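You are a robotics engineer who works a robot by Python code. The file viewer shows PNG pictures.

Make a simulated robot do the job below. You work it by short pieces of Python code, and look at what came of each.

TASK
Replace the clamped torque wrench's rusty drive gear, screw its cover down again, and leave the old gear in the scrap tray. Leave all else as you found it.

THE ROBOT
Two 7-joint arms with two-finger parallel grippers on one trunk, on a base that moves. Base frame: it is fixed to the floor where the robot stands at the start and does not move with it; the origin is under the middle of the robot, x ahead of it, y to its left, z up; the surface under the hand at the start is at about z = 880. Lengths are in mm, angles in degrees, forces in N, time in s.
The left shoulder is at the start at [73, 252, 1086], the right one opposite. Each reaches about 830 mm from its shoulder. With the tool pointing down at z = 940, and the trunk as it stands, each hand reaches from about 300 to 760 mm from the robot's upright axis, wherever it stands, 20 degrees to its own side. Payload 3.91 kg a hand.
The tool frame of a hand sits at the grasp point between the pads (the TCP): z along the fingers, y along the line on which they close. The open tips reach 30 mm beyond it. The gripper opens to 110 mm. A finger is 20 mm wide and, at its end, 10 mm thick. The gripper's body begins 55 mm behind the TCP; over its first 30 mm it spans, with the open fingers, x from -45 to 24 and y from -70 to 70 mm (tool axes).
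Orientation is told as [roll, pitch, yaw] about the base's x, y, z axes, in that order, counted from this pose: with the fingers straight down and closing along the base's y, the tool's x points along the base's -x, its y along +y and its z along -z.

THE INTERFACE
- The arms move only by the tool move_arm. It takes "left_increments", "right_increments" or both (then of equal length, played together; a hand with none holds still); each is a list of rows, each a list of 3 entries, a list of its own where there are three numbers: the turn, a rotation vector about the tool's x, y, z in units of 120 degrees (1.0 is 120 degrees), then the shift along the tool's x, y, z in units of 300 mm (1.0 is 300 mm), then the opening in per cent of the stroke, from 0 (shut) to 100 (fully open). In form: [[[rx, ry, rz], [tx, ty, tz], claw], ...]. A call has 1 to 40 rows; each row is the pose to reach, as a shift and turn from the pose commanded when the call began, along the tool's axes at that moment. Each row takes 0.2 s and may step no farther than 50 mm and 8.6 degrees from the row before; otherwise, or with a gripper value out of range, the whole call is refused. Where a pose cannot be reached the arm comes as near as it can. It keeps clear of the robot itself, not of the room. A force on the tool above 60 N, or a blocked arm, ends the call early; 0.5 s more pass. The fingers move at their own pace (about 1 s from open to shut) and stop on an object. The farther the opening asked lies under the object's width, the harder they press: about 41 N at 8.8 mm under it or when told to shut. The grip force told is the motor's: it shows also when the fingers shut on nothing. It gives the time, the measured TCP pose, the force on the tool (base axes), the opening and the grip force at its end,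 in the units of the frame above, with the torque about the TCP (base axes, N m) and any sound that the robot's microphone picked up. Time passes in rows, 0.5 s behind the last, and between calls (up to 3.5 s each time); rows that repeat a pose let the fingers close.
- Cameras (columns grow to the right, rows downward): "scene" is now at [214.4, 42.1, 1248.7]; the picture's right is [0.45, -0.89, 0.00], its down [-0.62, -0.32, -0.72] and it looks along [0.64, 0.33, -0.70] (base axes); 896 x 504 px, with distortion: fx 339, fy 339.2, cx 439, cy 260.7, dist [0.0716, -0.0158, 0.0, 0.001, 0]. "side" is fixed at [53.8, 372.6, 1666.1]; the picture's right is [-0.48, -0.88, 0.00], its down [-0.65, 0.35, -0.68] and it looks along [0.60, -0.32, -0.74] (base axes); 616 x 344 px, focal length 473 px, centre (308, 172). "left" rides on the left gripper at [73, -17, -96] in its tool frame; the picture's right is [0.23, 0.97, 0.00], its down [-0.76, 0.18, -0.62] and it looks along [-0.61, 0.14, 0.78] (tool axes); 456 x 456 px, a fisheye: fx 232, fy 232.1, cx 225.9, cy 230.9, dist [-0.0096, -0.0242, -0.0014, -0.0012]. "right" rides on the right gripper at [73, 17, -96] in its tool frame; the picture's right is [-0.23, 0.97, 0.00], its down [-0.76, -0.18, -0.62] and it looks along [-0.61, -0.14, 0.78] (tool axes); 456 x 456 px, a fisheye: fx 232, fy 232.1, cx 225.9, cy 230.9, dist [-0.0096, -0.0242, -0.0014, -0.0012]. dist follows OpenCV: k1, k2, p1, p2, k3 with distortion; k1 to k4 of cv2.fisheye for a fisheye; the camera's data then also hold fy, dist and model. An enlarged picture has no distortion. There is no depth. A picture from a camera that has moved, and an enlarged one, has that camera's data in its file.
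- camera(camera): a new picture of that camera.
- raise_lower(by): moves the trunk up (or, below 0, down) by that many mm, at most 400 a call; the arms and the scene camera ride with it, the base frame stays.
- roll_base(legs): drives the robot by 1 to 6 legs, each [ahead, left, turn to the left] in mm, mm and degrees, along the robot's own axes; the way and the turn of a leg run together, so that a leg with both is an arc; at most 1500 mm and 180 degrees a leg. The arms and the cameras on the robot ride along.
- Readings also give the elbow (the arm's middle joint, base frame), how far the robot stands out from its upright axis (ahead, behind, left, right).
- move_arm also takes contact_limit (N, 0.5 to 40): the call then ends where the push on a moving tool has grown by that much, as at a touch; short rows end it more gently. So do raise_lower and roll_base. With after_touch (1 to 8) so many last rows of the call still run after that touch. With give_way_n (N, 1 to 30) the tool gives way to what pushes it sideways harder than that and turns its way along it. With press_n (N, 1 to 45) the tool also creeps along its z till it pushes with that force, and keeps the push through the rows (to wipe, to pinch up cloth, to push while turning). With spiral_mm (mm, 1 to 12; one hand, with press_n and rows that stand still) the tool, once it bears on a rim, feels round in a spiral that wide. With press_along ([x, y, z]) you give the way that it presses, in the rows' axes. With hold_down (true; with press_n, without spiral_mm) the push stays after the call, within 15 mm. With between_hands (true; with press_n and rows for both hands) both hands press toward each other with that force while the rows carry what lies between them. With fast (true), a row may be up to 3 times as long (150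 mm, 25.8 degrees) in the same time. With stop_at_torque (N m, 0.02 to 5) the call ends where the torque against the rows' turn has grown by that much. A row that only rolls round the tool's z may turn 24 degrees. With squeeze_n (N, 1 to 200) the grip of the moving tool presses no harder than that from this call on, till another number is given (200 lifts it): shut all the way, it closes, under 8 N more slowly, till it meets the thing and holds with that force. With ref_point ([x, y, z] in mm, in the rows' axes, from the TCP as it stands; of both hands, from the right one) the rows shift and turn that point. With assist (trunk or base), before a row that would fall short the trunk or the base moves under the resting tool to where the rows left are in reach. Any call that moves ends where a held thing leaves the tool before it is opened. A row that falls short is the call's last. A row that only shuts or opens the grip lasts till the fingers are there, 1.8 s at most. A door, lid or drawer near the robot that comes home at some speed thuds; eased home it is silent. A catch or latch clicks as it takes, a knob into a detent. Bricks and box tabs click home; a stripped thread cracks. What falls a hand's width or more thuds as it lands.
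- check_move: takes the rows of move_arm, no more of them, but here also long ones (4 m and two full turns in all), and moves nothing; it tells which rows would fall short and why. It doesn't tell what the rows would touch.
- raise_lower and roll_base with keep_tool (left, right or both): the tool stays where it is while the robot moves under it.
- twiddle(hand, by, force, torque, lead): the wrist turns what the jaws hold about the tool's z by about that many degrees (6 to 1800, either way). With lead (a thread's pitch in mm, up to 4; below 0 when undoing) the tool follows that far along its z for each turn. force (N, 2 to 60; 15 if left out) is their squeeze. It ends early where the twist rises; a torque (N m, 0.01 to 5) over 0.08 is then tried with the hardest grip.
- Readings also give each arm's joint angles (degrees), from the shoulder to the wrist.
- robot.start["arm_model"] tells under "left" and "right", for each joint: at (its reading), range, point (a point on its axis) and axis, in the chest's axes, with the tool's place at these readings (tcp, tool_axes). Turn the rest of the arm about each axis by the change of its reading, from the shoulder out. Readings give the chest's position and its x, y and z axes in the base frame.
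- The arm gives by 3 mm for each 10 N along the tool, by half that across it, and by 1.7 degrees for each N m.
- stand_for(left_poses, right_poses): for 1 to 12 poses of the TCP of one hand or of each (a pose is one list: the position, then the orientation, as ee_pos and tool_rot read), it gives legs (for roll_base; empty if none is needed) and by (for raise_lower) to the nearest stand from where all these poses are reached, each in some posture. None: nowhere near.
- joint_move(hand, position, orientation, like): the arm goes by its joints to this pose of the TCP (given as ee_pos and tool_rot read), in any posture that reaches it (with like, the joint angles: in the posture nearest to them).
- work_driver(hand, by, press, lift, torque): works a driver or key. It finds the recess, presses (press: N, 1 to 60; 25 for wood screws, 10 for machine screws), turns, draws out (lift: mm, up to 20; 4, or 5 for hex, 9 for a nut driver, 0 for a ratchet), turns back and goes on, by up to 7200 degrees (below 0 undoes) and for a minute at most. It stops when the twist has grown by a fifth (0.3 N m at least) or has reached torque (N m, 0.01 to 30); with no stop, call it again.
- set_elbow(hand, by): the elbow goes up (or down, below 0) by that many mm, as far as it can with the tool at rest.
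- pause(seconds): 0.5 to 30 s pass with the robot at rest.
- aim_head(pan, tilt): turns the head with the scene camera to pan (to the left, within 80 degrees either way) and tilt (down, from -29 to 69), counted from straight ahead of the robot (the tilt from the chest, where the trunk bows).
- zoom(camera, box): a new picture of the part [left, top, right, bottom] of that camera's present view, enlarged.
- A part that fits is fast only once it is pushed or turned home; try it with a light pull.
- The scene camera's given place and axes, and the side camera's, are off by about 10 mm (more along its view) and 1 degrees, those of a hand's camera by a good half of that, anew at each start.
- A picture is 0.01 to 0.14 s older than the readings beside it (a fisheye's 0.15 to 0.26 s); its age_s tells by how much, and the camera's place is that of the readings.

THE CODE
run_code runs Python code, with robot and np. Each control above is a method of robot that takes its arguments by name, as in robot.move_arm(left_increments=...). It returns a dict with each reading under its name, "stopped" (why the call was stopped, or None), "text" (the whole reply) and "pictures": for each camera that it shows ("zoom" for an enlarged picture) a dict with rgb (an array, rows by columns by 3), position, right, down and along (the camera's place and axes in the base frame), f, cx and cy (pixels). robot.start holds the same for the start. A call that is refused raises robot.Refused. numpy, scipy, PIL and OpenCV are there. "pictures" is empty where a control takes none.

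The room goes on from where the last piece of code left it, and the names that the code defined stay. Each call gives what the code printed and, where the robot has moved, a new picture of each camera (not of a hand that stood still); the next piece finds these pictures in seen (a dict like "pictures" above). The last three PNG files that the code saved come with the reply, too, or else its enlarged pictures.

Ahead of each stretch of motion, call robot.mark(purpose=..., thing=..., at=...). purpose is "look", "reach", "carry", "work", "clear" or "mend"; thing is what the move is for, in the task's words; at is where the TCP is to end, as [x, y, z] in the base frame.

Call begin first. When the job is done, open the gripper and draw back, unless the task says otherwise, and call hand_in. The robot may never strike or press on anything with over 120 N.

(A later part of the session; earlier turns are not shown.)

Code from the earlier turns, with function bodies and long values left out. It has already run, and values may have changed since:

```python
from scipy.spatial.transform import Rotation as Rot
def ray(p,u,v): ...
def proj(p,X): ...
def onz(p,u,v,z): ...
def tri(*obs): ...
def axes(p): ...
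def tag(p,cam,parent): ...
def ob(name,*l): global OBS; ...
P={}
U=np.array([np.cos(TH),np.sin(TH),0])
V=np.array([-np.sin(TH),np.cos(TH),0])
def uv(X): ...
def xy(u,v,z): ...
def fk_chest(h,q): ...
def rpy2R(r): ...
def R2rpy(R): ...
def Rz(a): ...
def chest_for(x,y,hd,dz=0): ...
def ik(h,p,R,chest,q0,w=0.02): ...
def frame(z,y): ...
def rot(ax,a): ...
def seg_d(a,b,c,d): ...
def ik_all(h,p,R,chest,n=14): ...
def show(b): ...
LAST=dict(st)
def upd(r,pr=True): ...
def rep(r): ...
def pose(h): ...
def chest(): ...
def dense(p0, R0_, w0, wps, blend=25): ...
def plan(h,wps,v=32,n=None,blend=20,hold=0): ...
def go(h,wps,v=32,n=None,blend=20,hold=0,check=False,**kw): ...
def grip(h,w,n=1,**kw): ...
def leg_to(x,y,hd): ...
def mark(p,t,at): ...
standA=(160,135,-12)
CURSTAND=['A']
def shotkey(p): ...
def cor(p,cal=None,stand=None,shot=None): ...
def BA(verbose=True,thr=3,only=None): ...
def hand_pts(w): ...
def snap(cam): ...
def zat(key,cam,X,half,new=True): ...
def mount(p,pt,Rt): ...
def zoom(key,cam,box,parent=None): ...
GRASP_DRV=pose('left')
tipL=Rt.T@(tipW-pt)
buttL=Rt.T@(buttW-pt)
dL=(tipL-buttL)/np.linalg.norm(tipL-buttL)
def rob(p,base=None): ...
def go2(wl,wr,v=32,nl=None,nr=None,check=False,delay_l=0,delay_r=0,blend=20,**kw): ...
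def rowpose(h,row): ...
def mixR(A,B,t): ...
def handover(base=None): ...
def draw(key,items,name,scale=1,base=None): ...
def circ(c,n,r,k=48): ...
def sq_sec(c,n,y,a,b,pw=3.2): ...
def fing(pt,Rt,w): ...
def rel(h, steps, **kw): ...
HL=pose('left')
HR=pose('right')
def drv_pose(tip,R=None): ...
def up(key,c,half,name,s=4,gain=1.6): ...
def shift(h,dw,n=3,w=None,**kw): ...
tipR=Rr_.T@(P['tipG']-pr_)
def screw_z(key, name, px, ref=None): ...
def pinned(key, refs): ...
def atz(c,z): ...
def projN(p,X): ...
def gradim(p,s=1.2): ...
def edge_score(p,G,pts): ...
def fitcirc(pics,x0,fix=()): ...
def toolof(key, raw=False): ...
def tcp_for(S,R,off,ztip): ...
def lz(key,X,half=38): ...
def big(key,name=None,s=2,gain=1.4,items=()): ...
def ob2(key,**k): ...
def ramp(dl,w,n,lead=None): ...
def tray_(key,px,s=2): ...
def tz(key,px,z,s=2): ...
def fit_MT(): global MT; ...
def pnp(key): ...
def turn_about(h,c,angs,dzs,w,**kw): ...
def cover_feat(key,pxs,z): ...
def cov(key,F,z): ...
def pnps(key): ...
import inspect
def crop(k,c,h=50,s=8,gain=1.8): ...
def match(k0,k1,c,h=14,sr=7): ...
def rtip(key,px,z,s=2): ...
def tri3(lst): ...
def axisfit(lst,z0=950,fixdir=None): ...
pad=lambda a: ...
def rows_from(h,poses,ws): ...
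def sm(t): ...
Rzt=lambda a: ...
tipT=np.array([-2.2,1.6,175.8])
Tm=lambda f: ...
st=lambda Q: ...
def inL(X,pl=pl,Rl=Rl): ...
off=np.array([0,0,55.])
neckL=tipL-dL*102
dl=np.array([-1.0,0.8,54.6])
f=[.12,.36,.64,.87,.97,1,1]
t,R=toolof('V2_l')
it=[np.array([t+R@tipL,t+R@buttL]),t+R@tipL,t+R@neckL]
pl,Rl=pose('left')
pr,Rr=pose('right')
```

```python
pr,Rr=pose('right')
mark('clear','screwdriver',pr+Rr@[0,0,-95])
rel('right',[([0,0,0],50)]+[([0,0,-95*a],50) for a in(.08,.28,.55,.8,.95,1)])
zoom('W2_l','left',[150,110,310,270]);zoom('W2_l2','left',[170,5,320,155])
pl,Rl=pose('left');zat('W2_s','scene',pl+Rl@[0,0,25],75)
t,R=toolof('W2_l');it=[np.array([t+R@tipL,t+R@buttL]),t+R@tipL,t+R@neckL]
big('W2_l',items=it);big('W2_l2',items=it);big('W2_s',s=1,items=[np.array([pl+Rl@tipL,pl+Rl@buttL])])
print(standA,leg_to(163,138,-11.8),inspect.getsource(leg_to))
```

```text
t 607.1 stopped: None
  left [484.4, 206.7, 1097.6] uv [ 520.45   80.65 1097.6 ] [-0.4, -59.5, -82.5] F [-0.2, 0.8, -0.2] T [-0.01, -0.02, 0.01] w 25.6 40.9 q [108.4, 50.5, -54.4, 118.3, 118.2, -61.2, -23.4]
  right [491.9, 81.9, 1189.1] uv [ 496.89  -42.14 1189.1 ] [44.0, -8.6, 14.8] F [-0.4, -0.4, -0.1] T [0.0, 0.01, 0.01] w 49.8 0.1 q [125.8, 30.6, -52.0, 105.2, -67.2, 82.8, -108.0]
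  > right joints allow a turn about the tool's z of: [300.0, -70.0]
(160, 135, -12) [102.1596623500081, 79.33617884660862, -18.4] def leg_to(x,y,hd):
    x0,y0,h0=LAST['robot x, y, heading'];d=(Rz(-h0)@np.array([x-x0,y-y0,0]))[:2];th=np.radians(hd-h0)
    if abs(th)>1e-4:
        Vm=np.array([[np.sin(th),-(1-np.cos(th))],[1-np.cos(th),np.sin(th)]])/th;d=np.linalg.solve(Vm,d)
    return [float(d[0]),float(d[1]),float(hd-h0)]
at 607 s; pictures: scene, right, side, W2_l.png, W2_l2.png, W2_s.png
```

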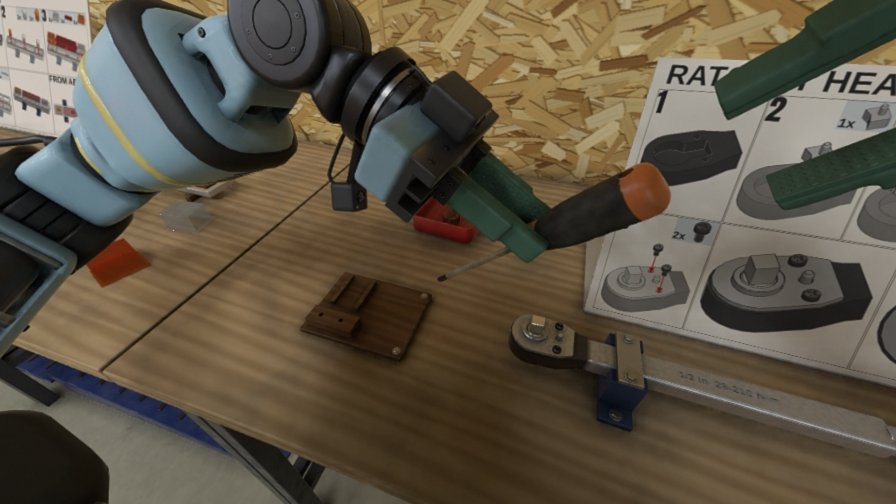

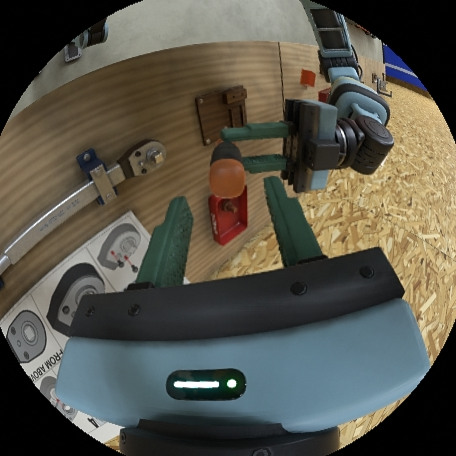

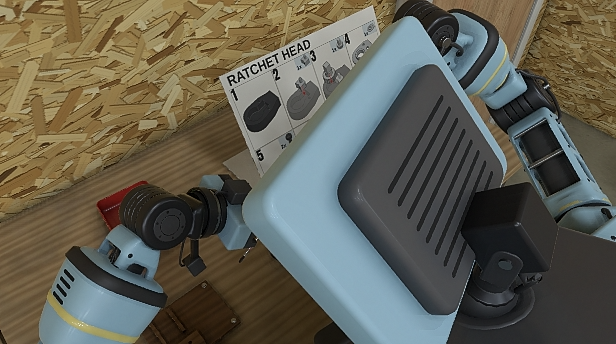

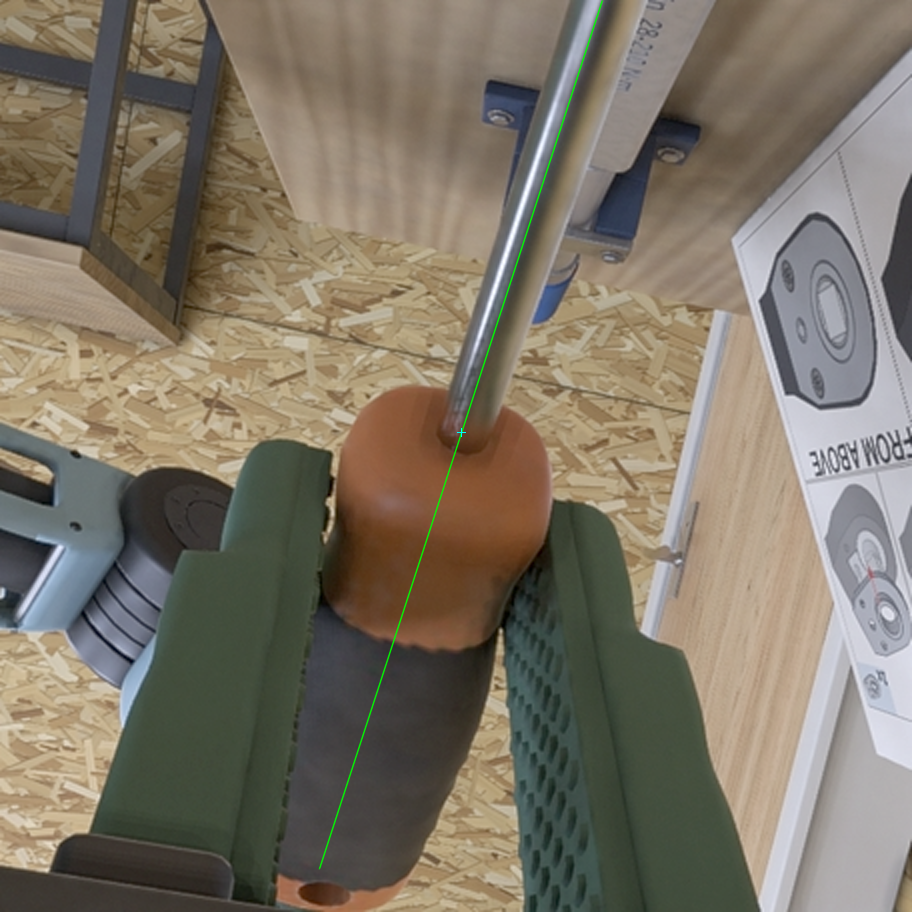

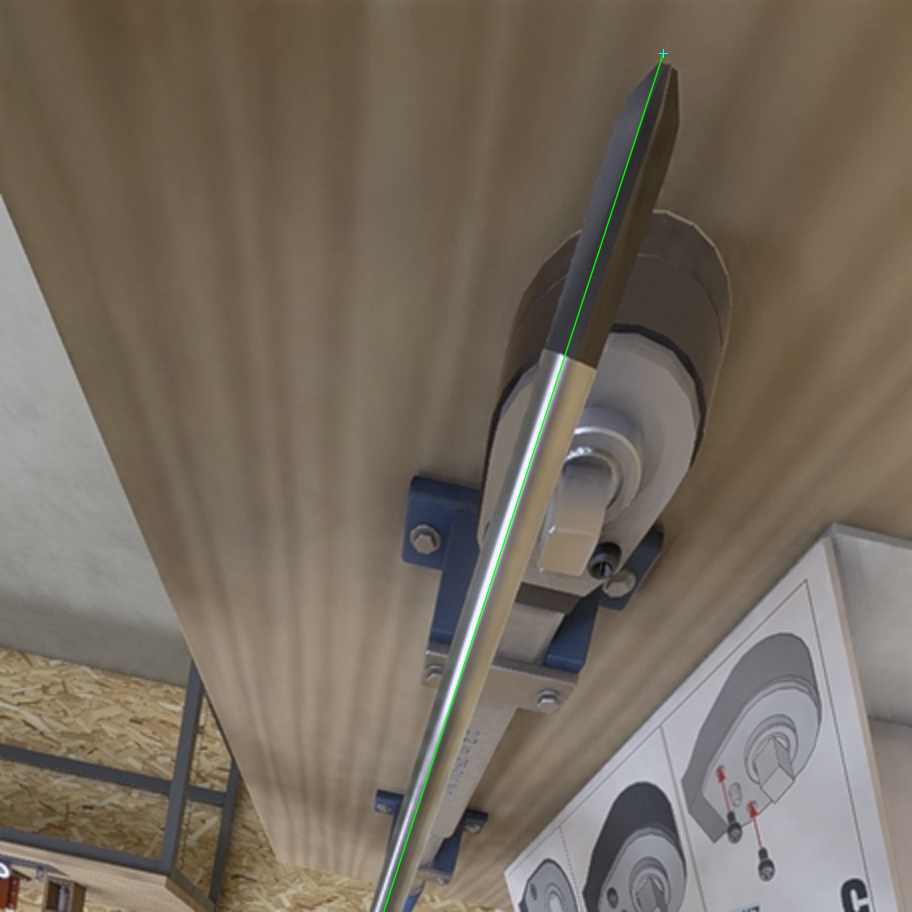

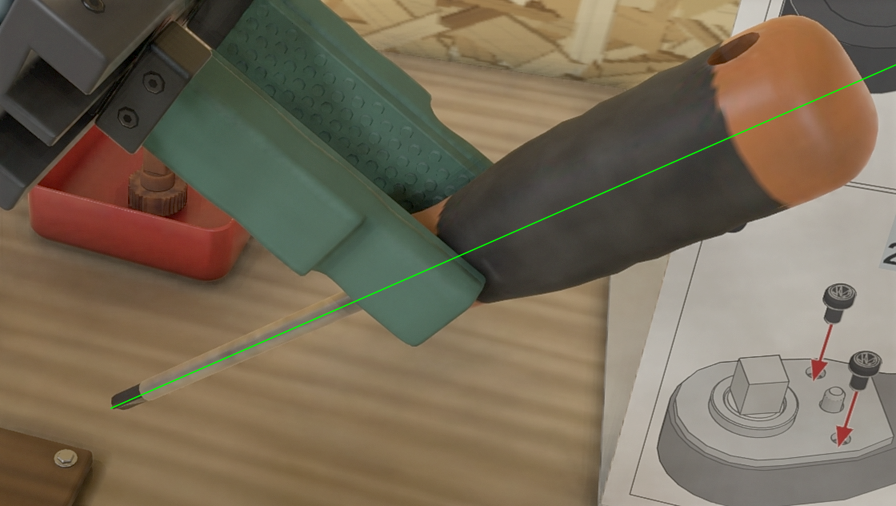

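```python
pl,Rl=pose('left');b=LAST['robot x, y, heading']
end=np.array([163,138,0.])+Rz(-11.8-b[2])@(pl-[b[0],b[1],0])
mark('carry','screwdriver',end)
upd(robot.roll_base(legs=[leg_to(162,137,-11.9)]));CURSTAND[0]='A'
print(LAST['robot x, y, heading'],end)
G=GRASP_DRV
pl,Rl=pose('left')
W=[(np.array([725,345,1075.]),mixR(Rl,G[1],.5)),(np.array([850,305,1025.]),G[1]),(G[0]+[-6,14,55],G[1]),(G[0]+[-2,5,25],G[1])]
go('left',W,v=30,blend=25,hold=2,check=True)
rows=plan('left',W,30,None,25,2);print(len(rows))
for r_ in rows[::2]:
    p_=pl+Rl@(np.array(r_[1])*300);R_=Rl@Rot.from_rotvec(np.radians(np.array(r_[0])*120)).as_matrix()
    print(np.round(uv(p_)),'butt',np.round(uv(p_+R_@buttL)),'tip',np.round(uv(p_+R_@tipL)))
print(uv(P['shBL']),uv(P['shTL']),uv(P['flap']))
```

```text
t 608.8 stopped: None
  left [612.3, 138.9, 1097.7] uv [ 627.64  -16.64 1097.7 ] [-0.4, -59.5, -100.8] F [-0.1, 1.1, -0.6] T [-0.02, -0.01, -0.02] w 25.6 40.9 q [108.5, 50.5, -54.4, 118.4, 118.2, -61.2, -23.3]
  right [580.4, 19.5, 1189.0] uv [ 567.23 -124.46 1189.  ] [44.1, -8.7, -3.5] F [0.3, -0.3, 0.2] T [0.01, 0.0, 0.02] w 49.8 0.0 q [125.8, 30.6, -52.0, 105.2, -67.2, 82.8, -108.0]
[163.4, 139.8, -11.7] [ 612.93  139.03 1097.6 ]
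every row is in reach
22
[ 633.  -11. 1097.] butt [ 597.  -88. 1145.] tip [661.  49. 997.]
[ 668.   27. 1092.] butt [ 633.  -54. 1133.] tip [697.  95. 998.]
[ 708.   70. 1086.] butt [ 674.  -15. 1119.] tip [739. 147. 999.]
[ 749.  113. 1081.] butt [ 716.   25. 1105.] tip [ 779.  198. 1002.]
[ 794.  148. 1072.] butt [ 764.   56. 1085.] tip [ 824.  241. 1003.]
[ 842.  121. 1050.] butt [ 817.   27. 1049.] tip [871. 225. 998.]
[ 889.   90. 1029.] butt [ 868.   -3. 1013.] tip [915. 202. 993.]
[ 904.   39. 1005.] butt [885. -54. 986.] tip [929. 152. 973.]
[910. -15. 982.] butt [ 891. -109.  963.] tip [935.  97. 950.]
[914. -51. 948.] butt [ 895. -144.  929.] tip [939.  62. 916.]
[915. -53. 941.] butt [ 896. -147.  922.] tip [940.  59. 909.]
[646.07 -19.84 881.68] [ 792.97  -20.63 1143.89] [835.35 -20.28 882.  ]
at 609 s; pictures: scene, right, left, side
```

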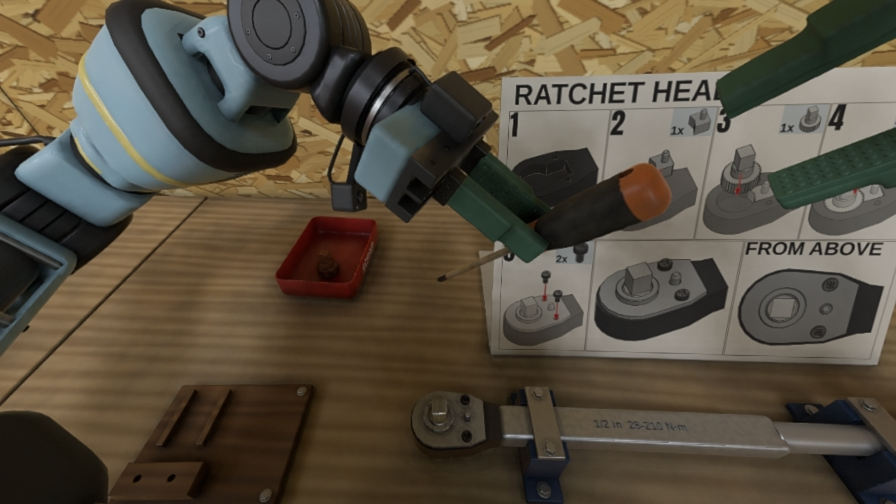

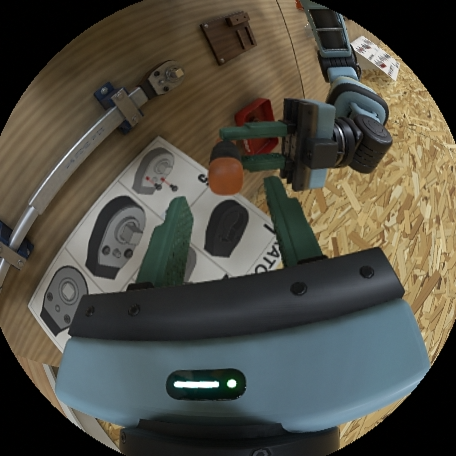

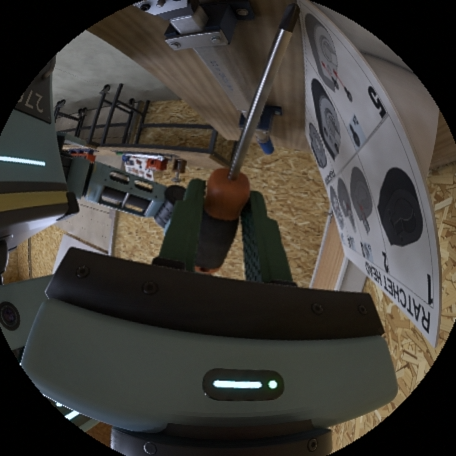

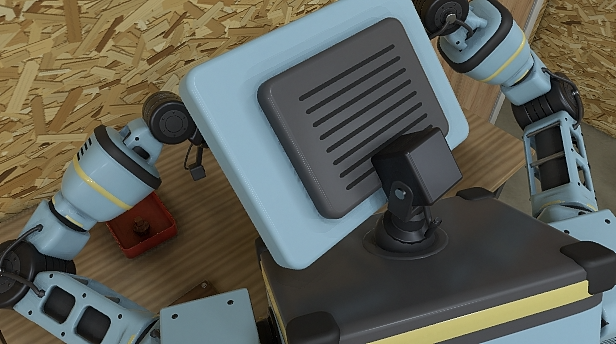

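```python
def sheet_d(X):
    q=np.array([uv(x) for x in np.atleast_2d(X)])
    a=np.array([646,882.]);b=np.array([793,1144.]);ab=b-a
    t=np.clip(((q[:,[0,2]]-a)@ab)/(ab@ab),0,1);d2=np.linalg.norm(q[:,[0,2]]-(a+t[:,None]*ab),axis=1)
    return np.hypot(d2,np.maximum(q[:,1]+20,0)).min(),992-q[:,0].max(),q[:,2].min()
box=np.array([[x,y,z] for x in(-45,24) for y in(-70,0,70) for z in(-55,-85,-125)]+[[73+a,-17+b,-96+c] for a in(-20,22) for b in(-20,20) for c in(-20,20)]+[[a,b,z] for a in(-45,45) for b in(-45,45) for z in(-160,-200,-250)]+[[0,b,z] for b in(-30,30) for z in(0,31)])
for r_ in rows[::2]:
    p_=pl+Rl@(np.array(r_[1])*300);R_=Rl@Rot.from_rotvec(np.radians(np.array(r_[0])*120)).as_matrix()
    print(np.round(uv(p_)),np.round(sheet_d(p_+box@R_.T)),np.round(sheet_d(p_+np.linspace(tipL,buttL,12)@R_.T)))
```

```text
[ 633.  -11. 1097.] [  54.  217. 1055.] [ 79. 331. 997.]
[ 668.   27. 1092.] [  61.  190. 1059.] [ 82. 295. 998.]
[ 708.   70. 1086.] [  60.  160. 1064.] [ 78. 253. 999.]
[ 749.  113. 1081.] [ 105.  130. 1058.] [  65.  213. 1002.]
[ 794.  148. 1072.] [ 156.   98. 1047.] [  76.  168. 1003.]
[ 842.  121. 1050.] [ 138.   63. 1023.] [ 82. 121. 998.]
[ 889.   90. 1029.] [111.  25. 999.] [131.  77. 993.]
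[ 904.   39. 1005.] [ 79.  12. 975.] [157.  63. 973.]
[910. -15. 982.] [ 54.   6. 952.] [174.  57. 950.]
[914. -51. 948.] [ 72.   2. 917.] [194.  53. 916.]
[915. -53. 941.] [ 72.   2. 910.] [198.  52. 909.]
at 609 s; pictures: none, as the robot has not moved
```

```python
G2=(G[0]-5*U,G[1])
W=[(np.array([725,345,1075.]),mixR(Rl,G[1],.5)),(np.array([845,303,1025.]),G[1]),(G2[0]+[-6,14,55],G[1]),(G2[0]+[-1,2,16],G[1])]
mark('carry','screwdriver',G2[0])
go('left',W,v=28,blend=25,hold=2)
zoom('X2_l','left',[150,110,310,270]);zoom('X2_l2','left',[170,5,320,155])
t,R=toolof('X2_l');it=[np.array([t+R@tipL,t+R@buttL]),t+R@tipL,t+R@neckL]
big('X2_l',items=it);big('X2_l2',items=it)
pl,Rl=pose('left');print('tip',pl+Rl@tipL,'orig',G[0]+G[1]@tipL,'butt',pl+Rl@buttL,G[0]+G[1]@buttL)
```

```text
t 613.9 stopped: None
  left [895.0, 171.2, 933.9] uv [909.56 -55.17 933.9 ] [2.9, -18.0, -88.9] F [-0.2, -1.0, 0.7] T [-0.02, 0.01, 0.01] w 25.6 41.1 q [116.7, 18.5, -71.5, 44.6, 87.4, -85.9, -52.0]
  right [580.1, 19.4, 1189.5] uv [ 566.92 -124.49 1189.5 ] [44.1, -8.7, -3.5] F [0.5, -0.3, -0.6] T [0.0, -0.01, 0.0] w 49.8 0.0 q [126.0, 30.6, -52.0, 105.1, -67.2, 82.9, -108.0]
  > left joints allow a turn about the tool's z of: [120.0, -220.0]
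tip [892.58 286.45 901.87] orig [898.07 284.63 883.57] butt [899.03  75.77 914.8 ] [906.   74.  896.5]
at 614 s; pictures: scene, left, side, X2_l.png, X2_l2.png
```

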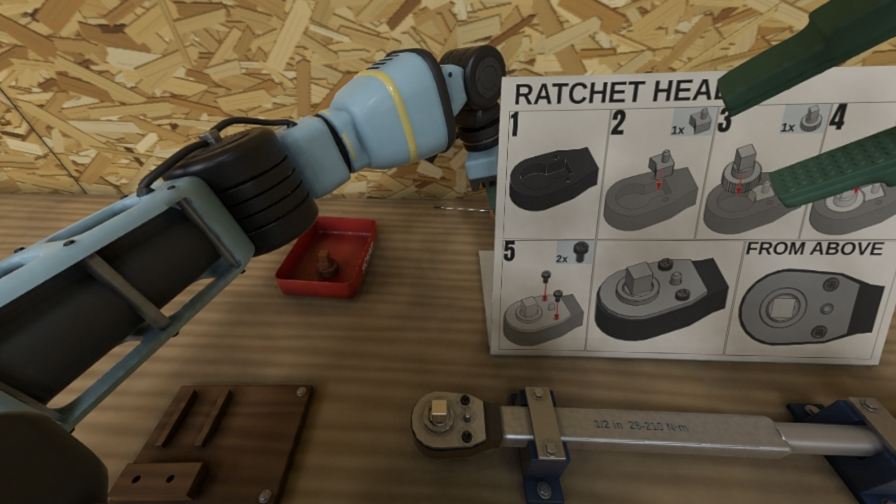

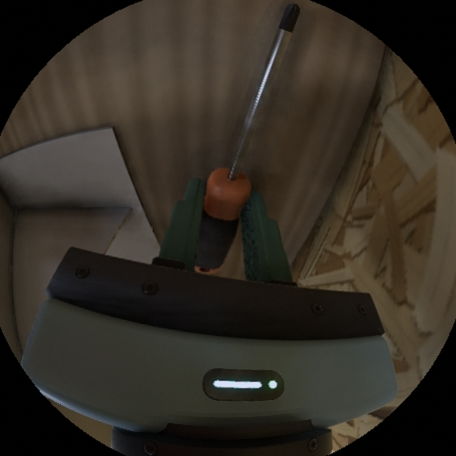

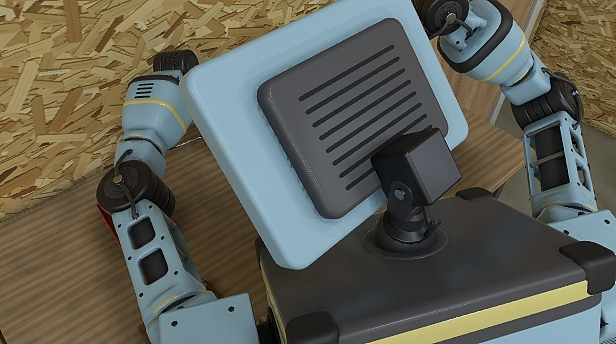

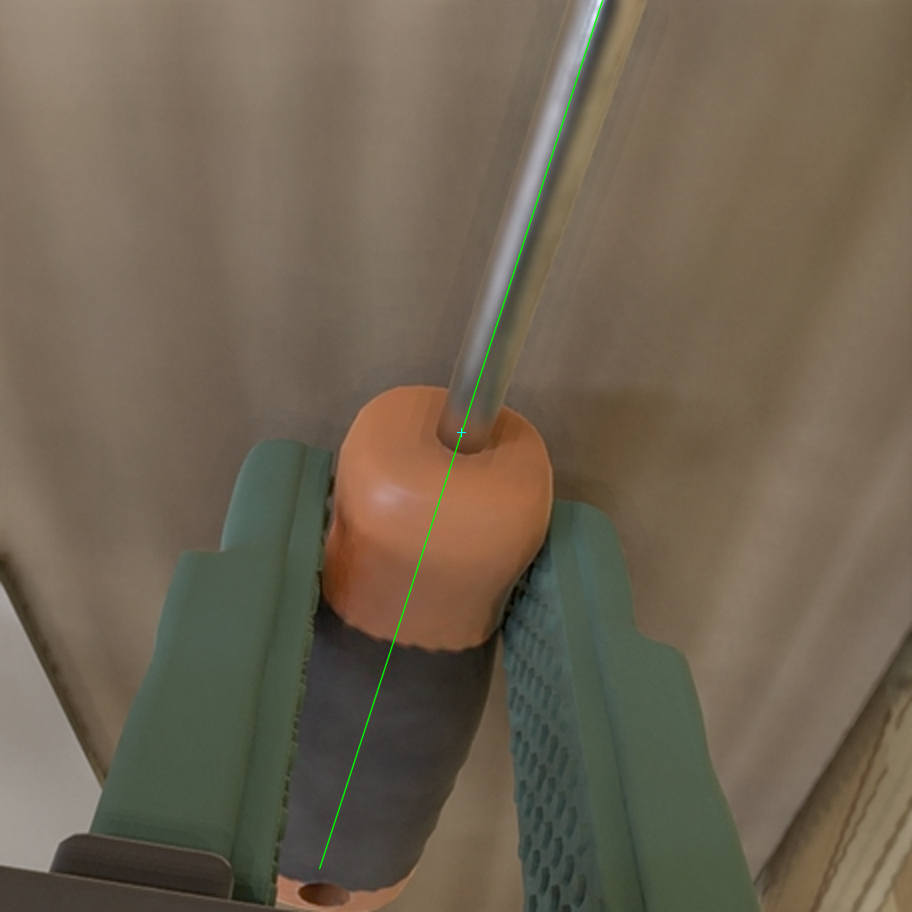

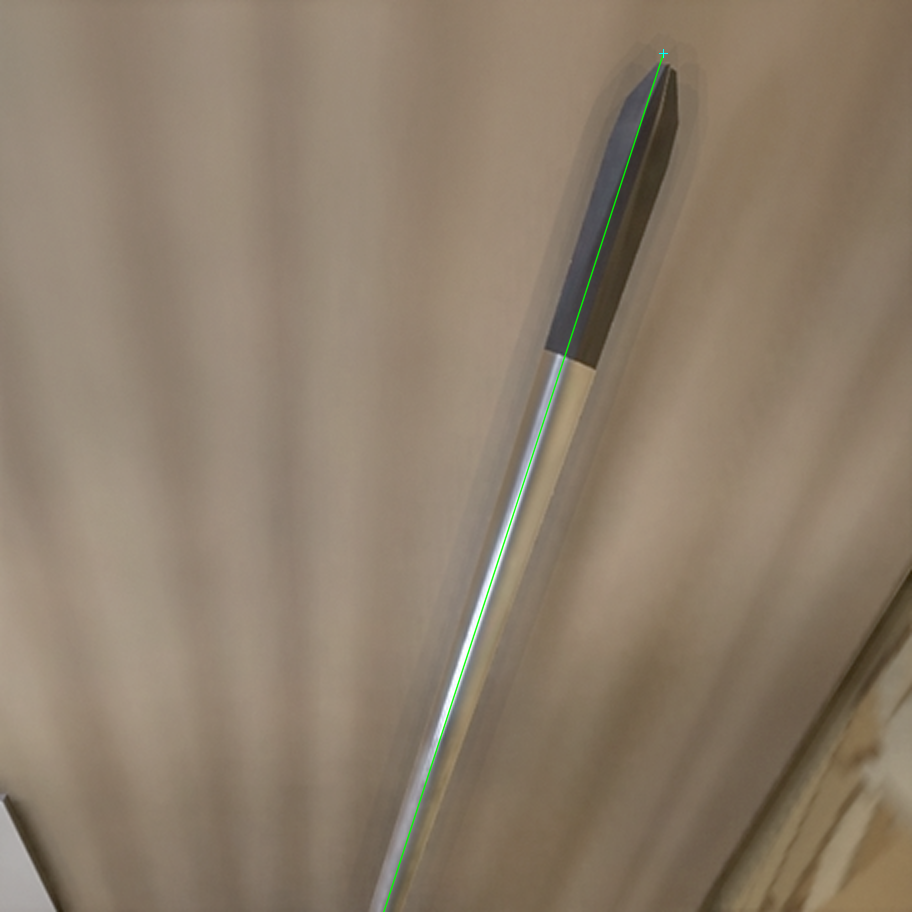

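```python
pl,Rl=pose('left');d=np.array([1,-1,-22.])
mark('carry','screwdriver',G2[0])
rel('left',[(Rl.T@d*a,0) for a in(.2,.42,.6,.72,.8,.87,.94,1)],contact_limit=3)
zoom('Y2_l','left',[150,110,310,270]);zoom('Y2_l2','left',[170,5,320,155])
t,R=toolof('Y2_l');it=[np.array([t+R@tipL,t+R@buttL]),t+R@tipL,t+R@neckL]
big('Y2_l',items=it);big('Y2_l2',items=it)
```

```text
t 615.6 stopped: stopped in row 6 (left hand): the force on the tool changed by as much as was asked; the commanded pose now lies on the row's line, as far along as the tool got
  left [895.8, 170.5, 915.4] uv [910.16 -56.04 915.4 ] [2.9, -18.0, -88.9] F [0.1, -0.6, 0.8] T [0.0, 0.03, 0.0] w 25.6 40.9 q [115.2, 18.6, -71.3, 44.7, 86.7, -84.7, -52.3]
  right [580.0, 19.3, 1189.3] uv [ 566.8  -124.56 1189.3 ] [44.1, -8.7, -3.5] F [-0.6, 0.2, 0.2] T [0.01, 0.02, -0.02] w 49.8 0.1 q [125.9, 30.6, -52.0, 105.1, -67.2, 82.9, -108.0]
  > left joints allow a turn about the tool's z of: [120.0, -220.0]
  > stopped in row 6 (left hand): the force on the tool changed by as much as was asked; the commanded pose now lies on the row's line, as far along as the tool got
at 616 s; pictures: scene, left, side, Y2_l.png, Y2_l2.png
```

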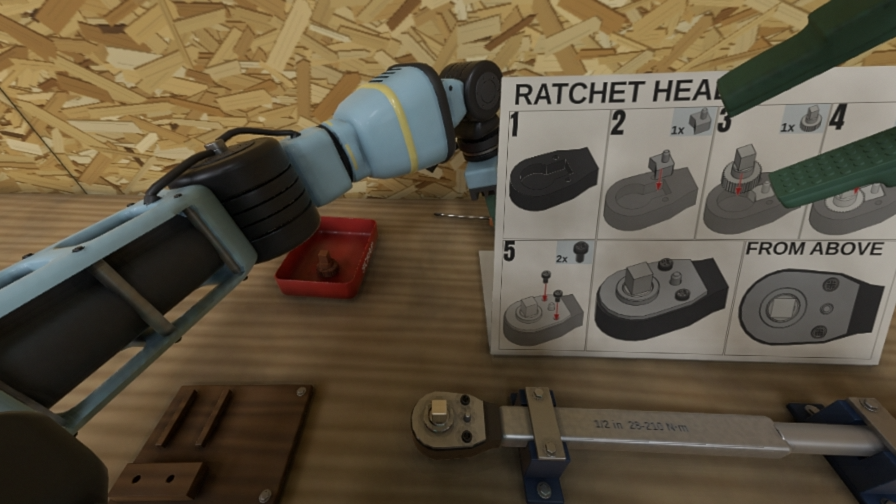

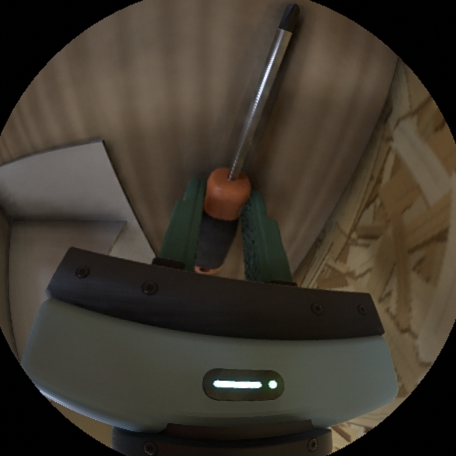

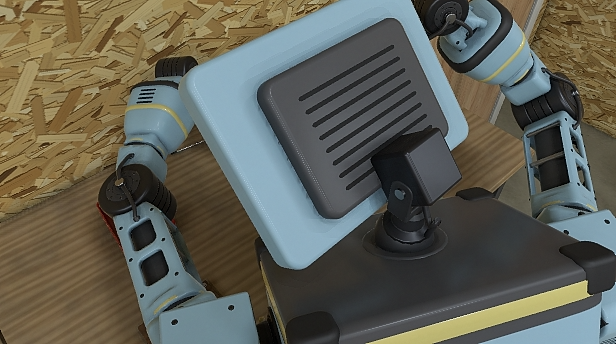

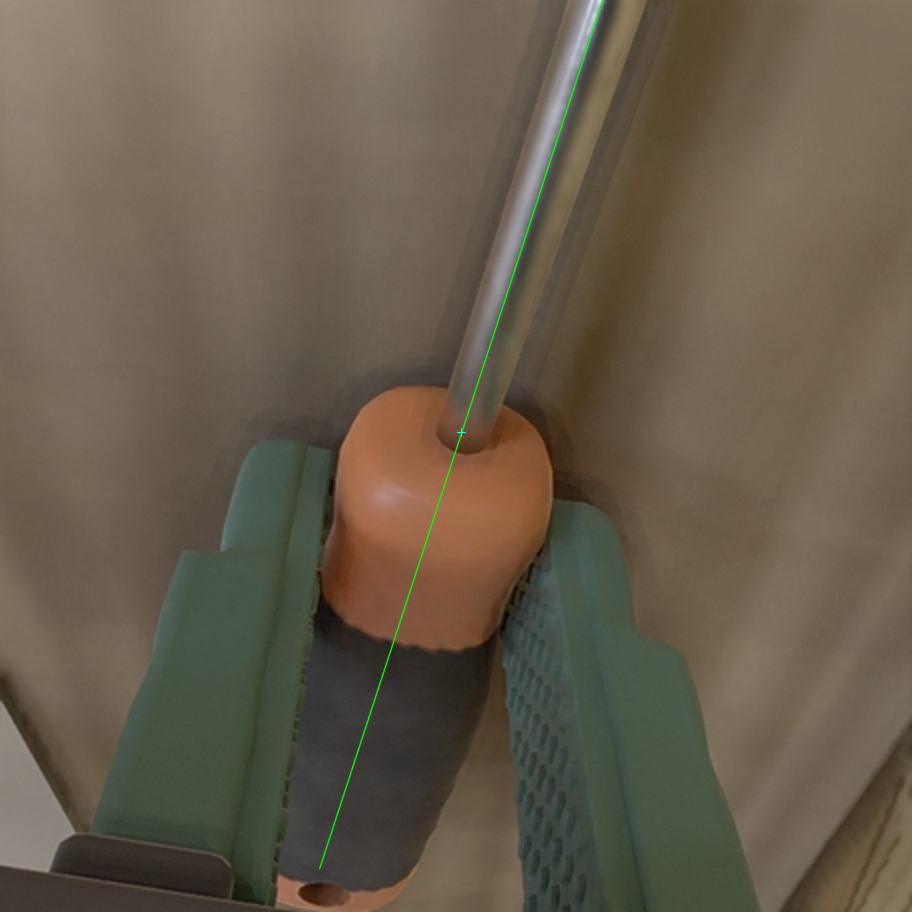

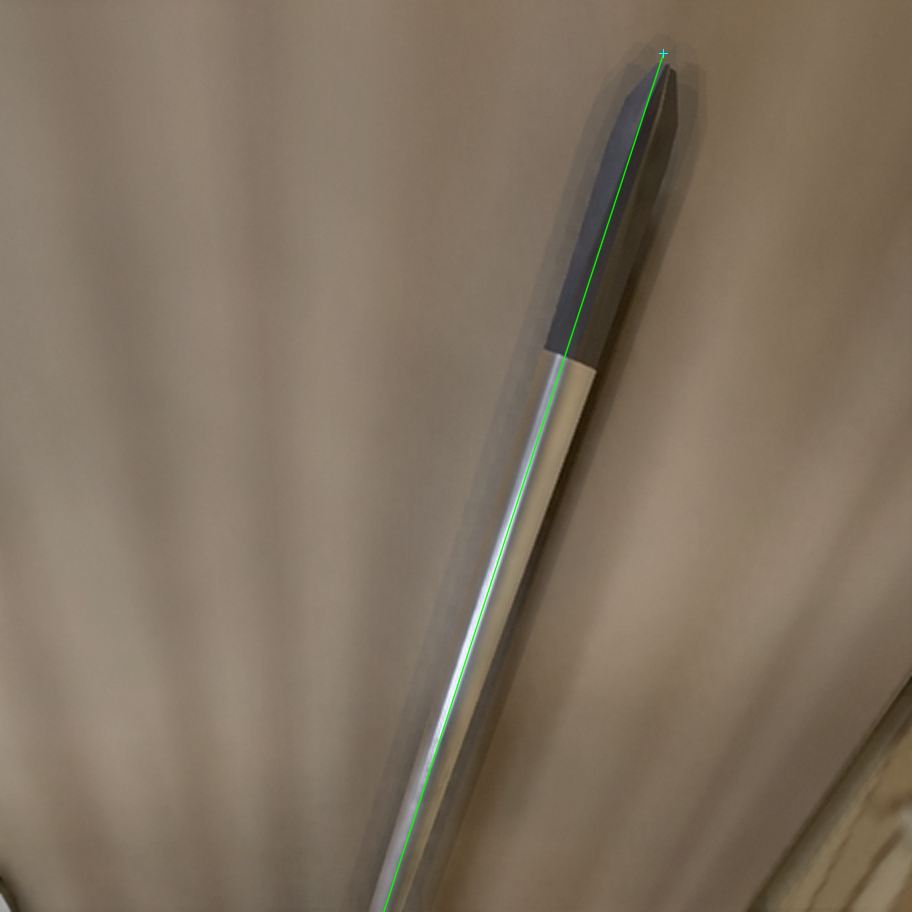

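```python
pl,Rl=pose('left')
FIN=np.array([700,350,1075.])
mark('clear','screwdriver',pl+Rl@[0,0,-45])
rel('left',[([0,0,0],44)]+[([0,0,-45*a],44) for a in(.12,.4,.72,.93,1)])
zoom('Z4_l','left',[140,10,380,300]);t,R=toolof('Z4_l')
big('Z4_l',items=[np.array([G[0]+G[1]@tipL,G[0]+G[1]@buttL])])
```

```text
t 617.6 stopped: None
  left [893.1, 183.8, 959.5] uv [910.83 -42.49 959.5 ] [2.9, -18.0, -88.9] F [0.3, 0.7, 0.2] T [0.01, -0.05, -0.02] w 43.4 0.0 q [118.4, 20.3, -69.6, 46.3, 87.2, -89.0, -51.6]
  right [580.1, 19.3, 1189.3] uv [ 566.89 -124.58 1189.3 ] [44.1, -8.7, -3.5] F [0.8, -0.2, -0.4] T [0.0, 0.0, 0.02] w 49.8 0.0 q [125.9, 30.6, -52.0, 105.1, -67.2, 82.9, -108.0]
  > left joints allow a turn about the tool's z of: [120.0, -220.0]
at 618 s; pictures: scene, left, side, Z4_l.png
```

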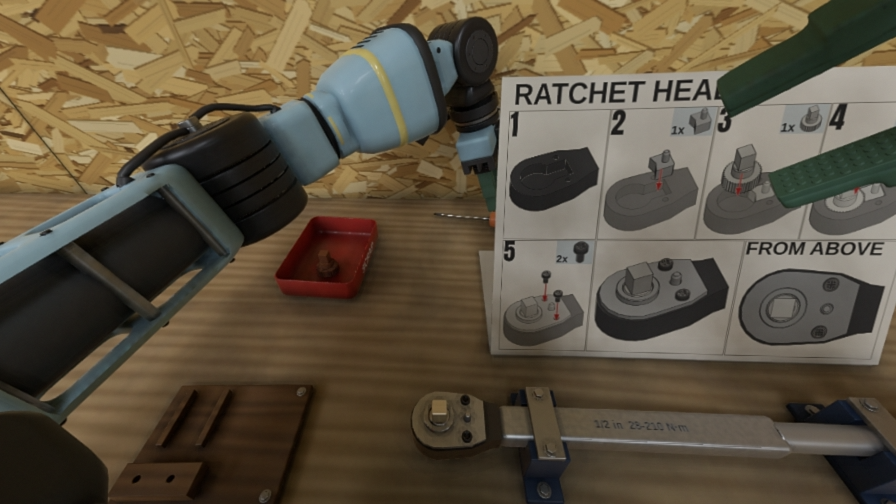

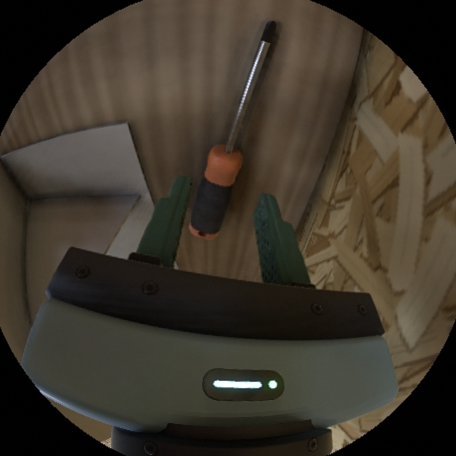

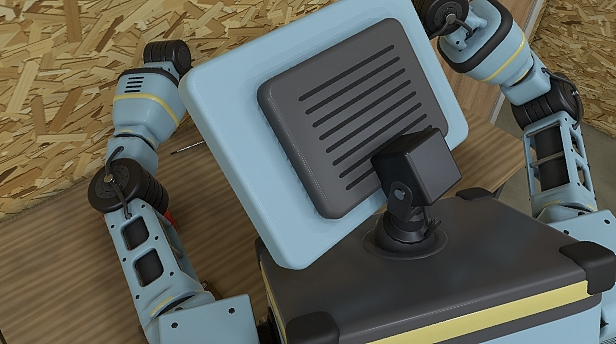

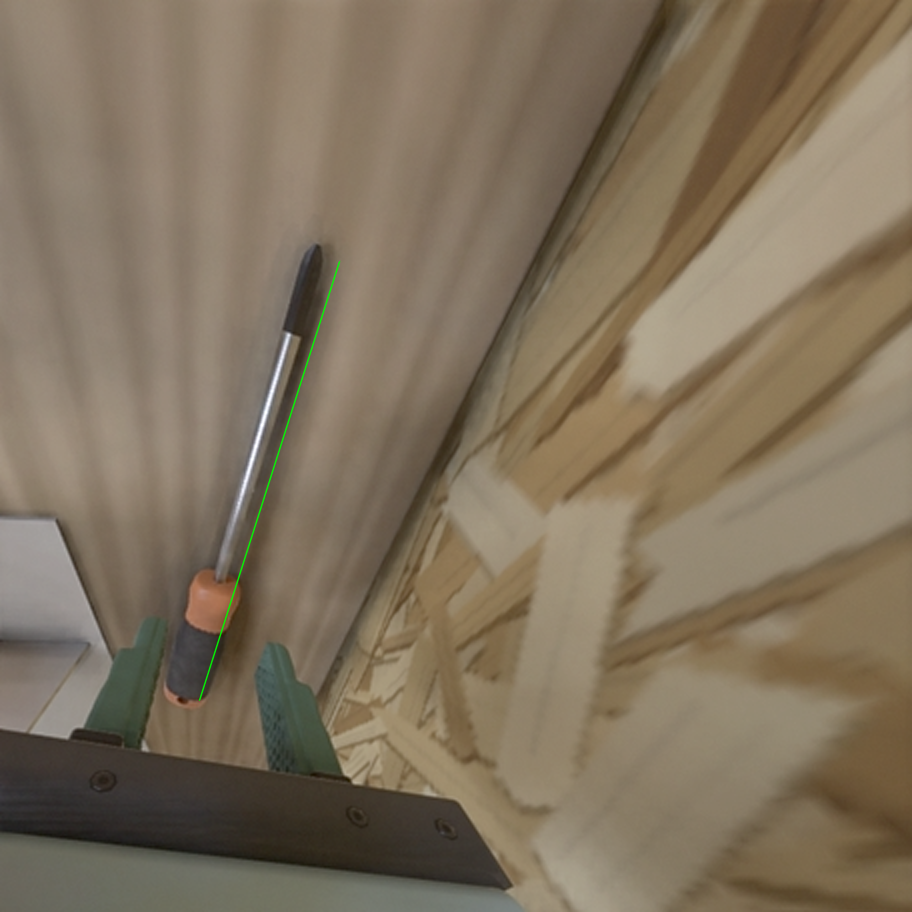

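```python
pl,Rl=pose('left')
FIN=np.array([640,350,1080.]);Rf=rpy2R([0,-10,-75])
W=[(np.array([845,303,1025.]),Rl,50),(np.array([735,345,1070.]),mixR(Rl,Rf,.6),60),(FIN,Rf,70)]
rows=plan('left',W,32,None,25,0);ck=robot.check_move(left_increments=rows)['text'];print(ck)
if ck.startswith('every row'):
    mark('clear','screwdriver',FIN)
    go('left',W,v=32,blend=25)
    zat('end_head','scene',P['sN']+[0,0,4]+8*U,36);big('end_head',s=1,gain=1.6)
    zoom('end_tray','scene',[240,190,440,302.5]);big('end_tray',s=1,gain=1.6)
    zat('end_r','right',P['sN']+[0,0,4]+8*U+10*V,22);big('end_r',gain=1.6)
```

```text
every row is in reach
t 620.8 stopped: None
  left [639.1, 346.8, 1080.9] uv [ 704.96  178.2  1080.9 ] [-0.1, -10.0, -74.8] F [-0.4, 0.2, -0.6] T [0.01, 0.0, 0.02] w 69.5 0.0 q [124.8, 63.5, -60.2, 116.5, 109.1, -108.6, -4.6]
  right [580.2, 19.3, 1189.2] uv [ 566.99 -124.61 1189.2 ] [44.1, -8.7, -3.5] F [-0.6, -0.6, -0.5] T [-0.05, 0.01, 0.03] w 49.8 0.0 q [126.0, 30.5, -52.0, 105.1, -67.1, 82.9, -108.0]
  > left joints allow a turn about the tool's z of: [170.0, -180.0]
at 621 s; pictures: scene, left, side, end_head.png, end_tray.png, end_r.png
```

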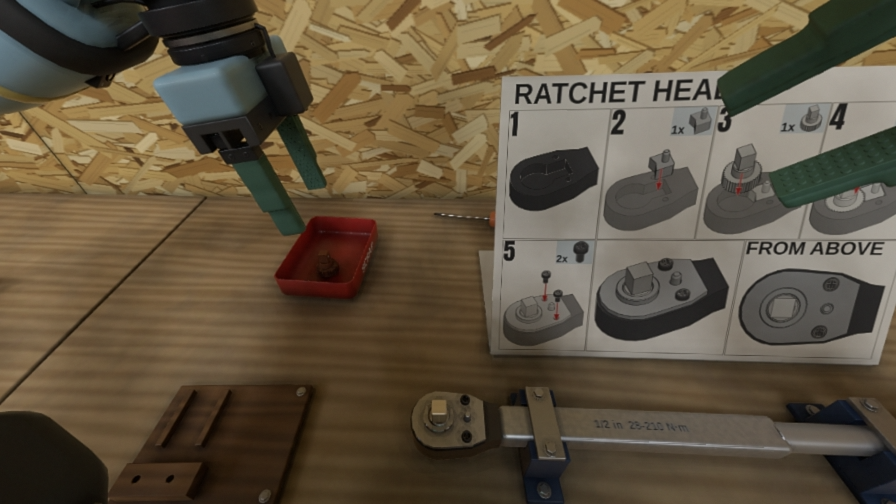

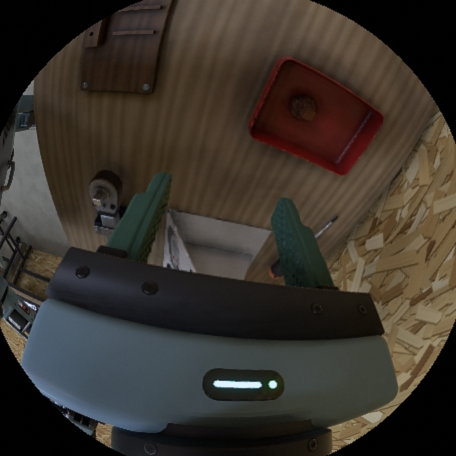

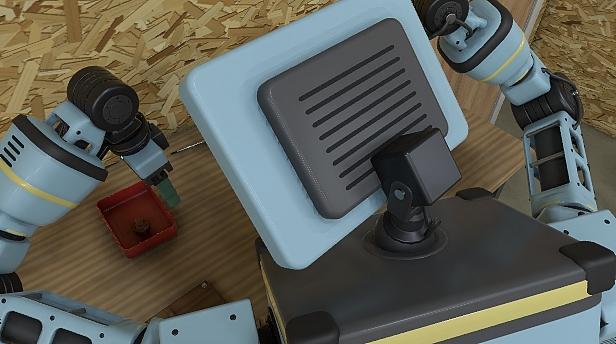

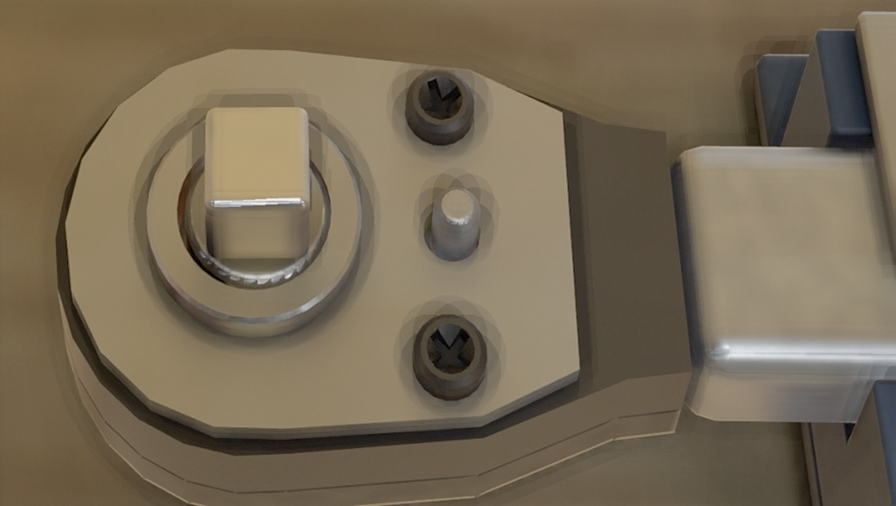

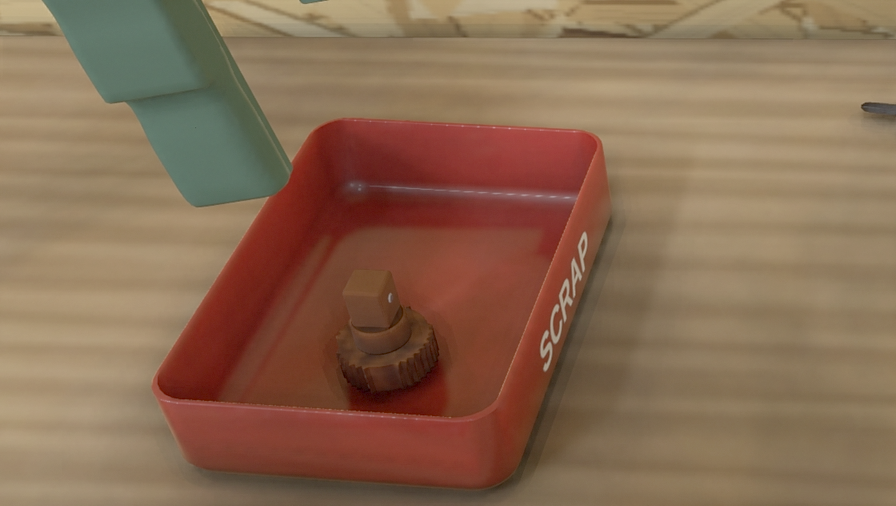

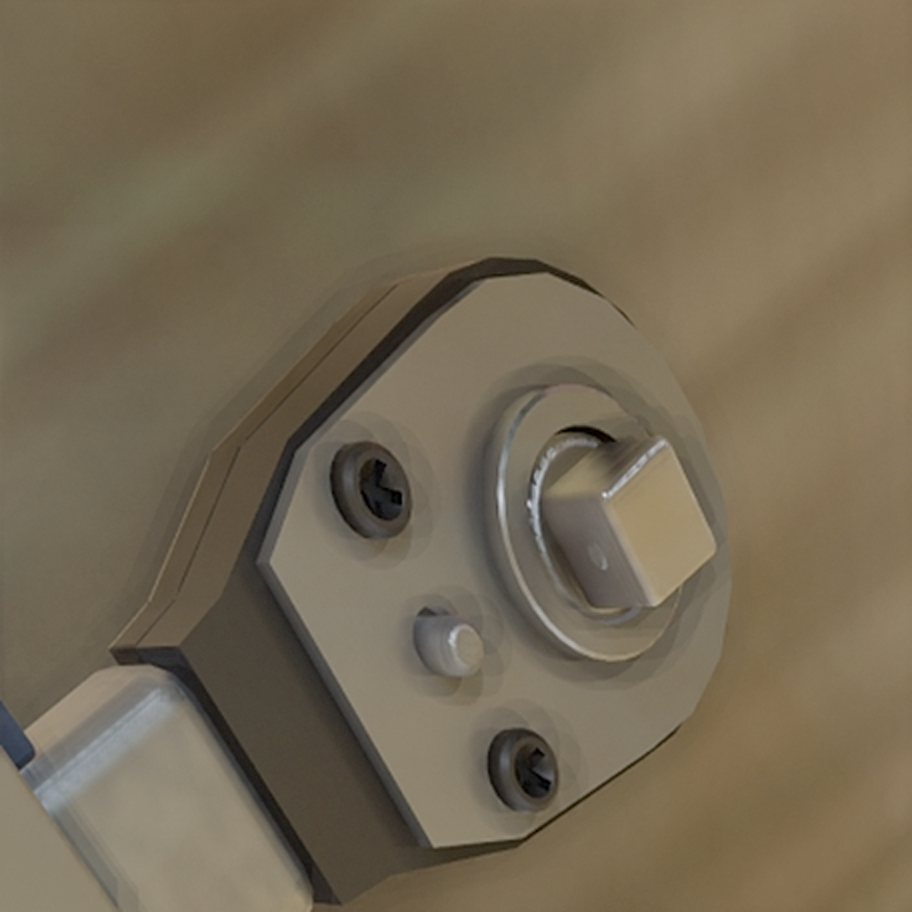

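Request:
hand_in()

```text
Handed in.
```

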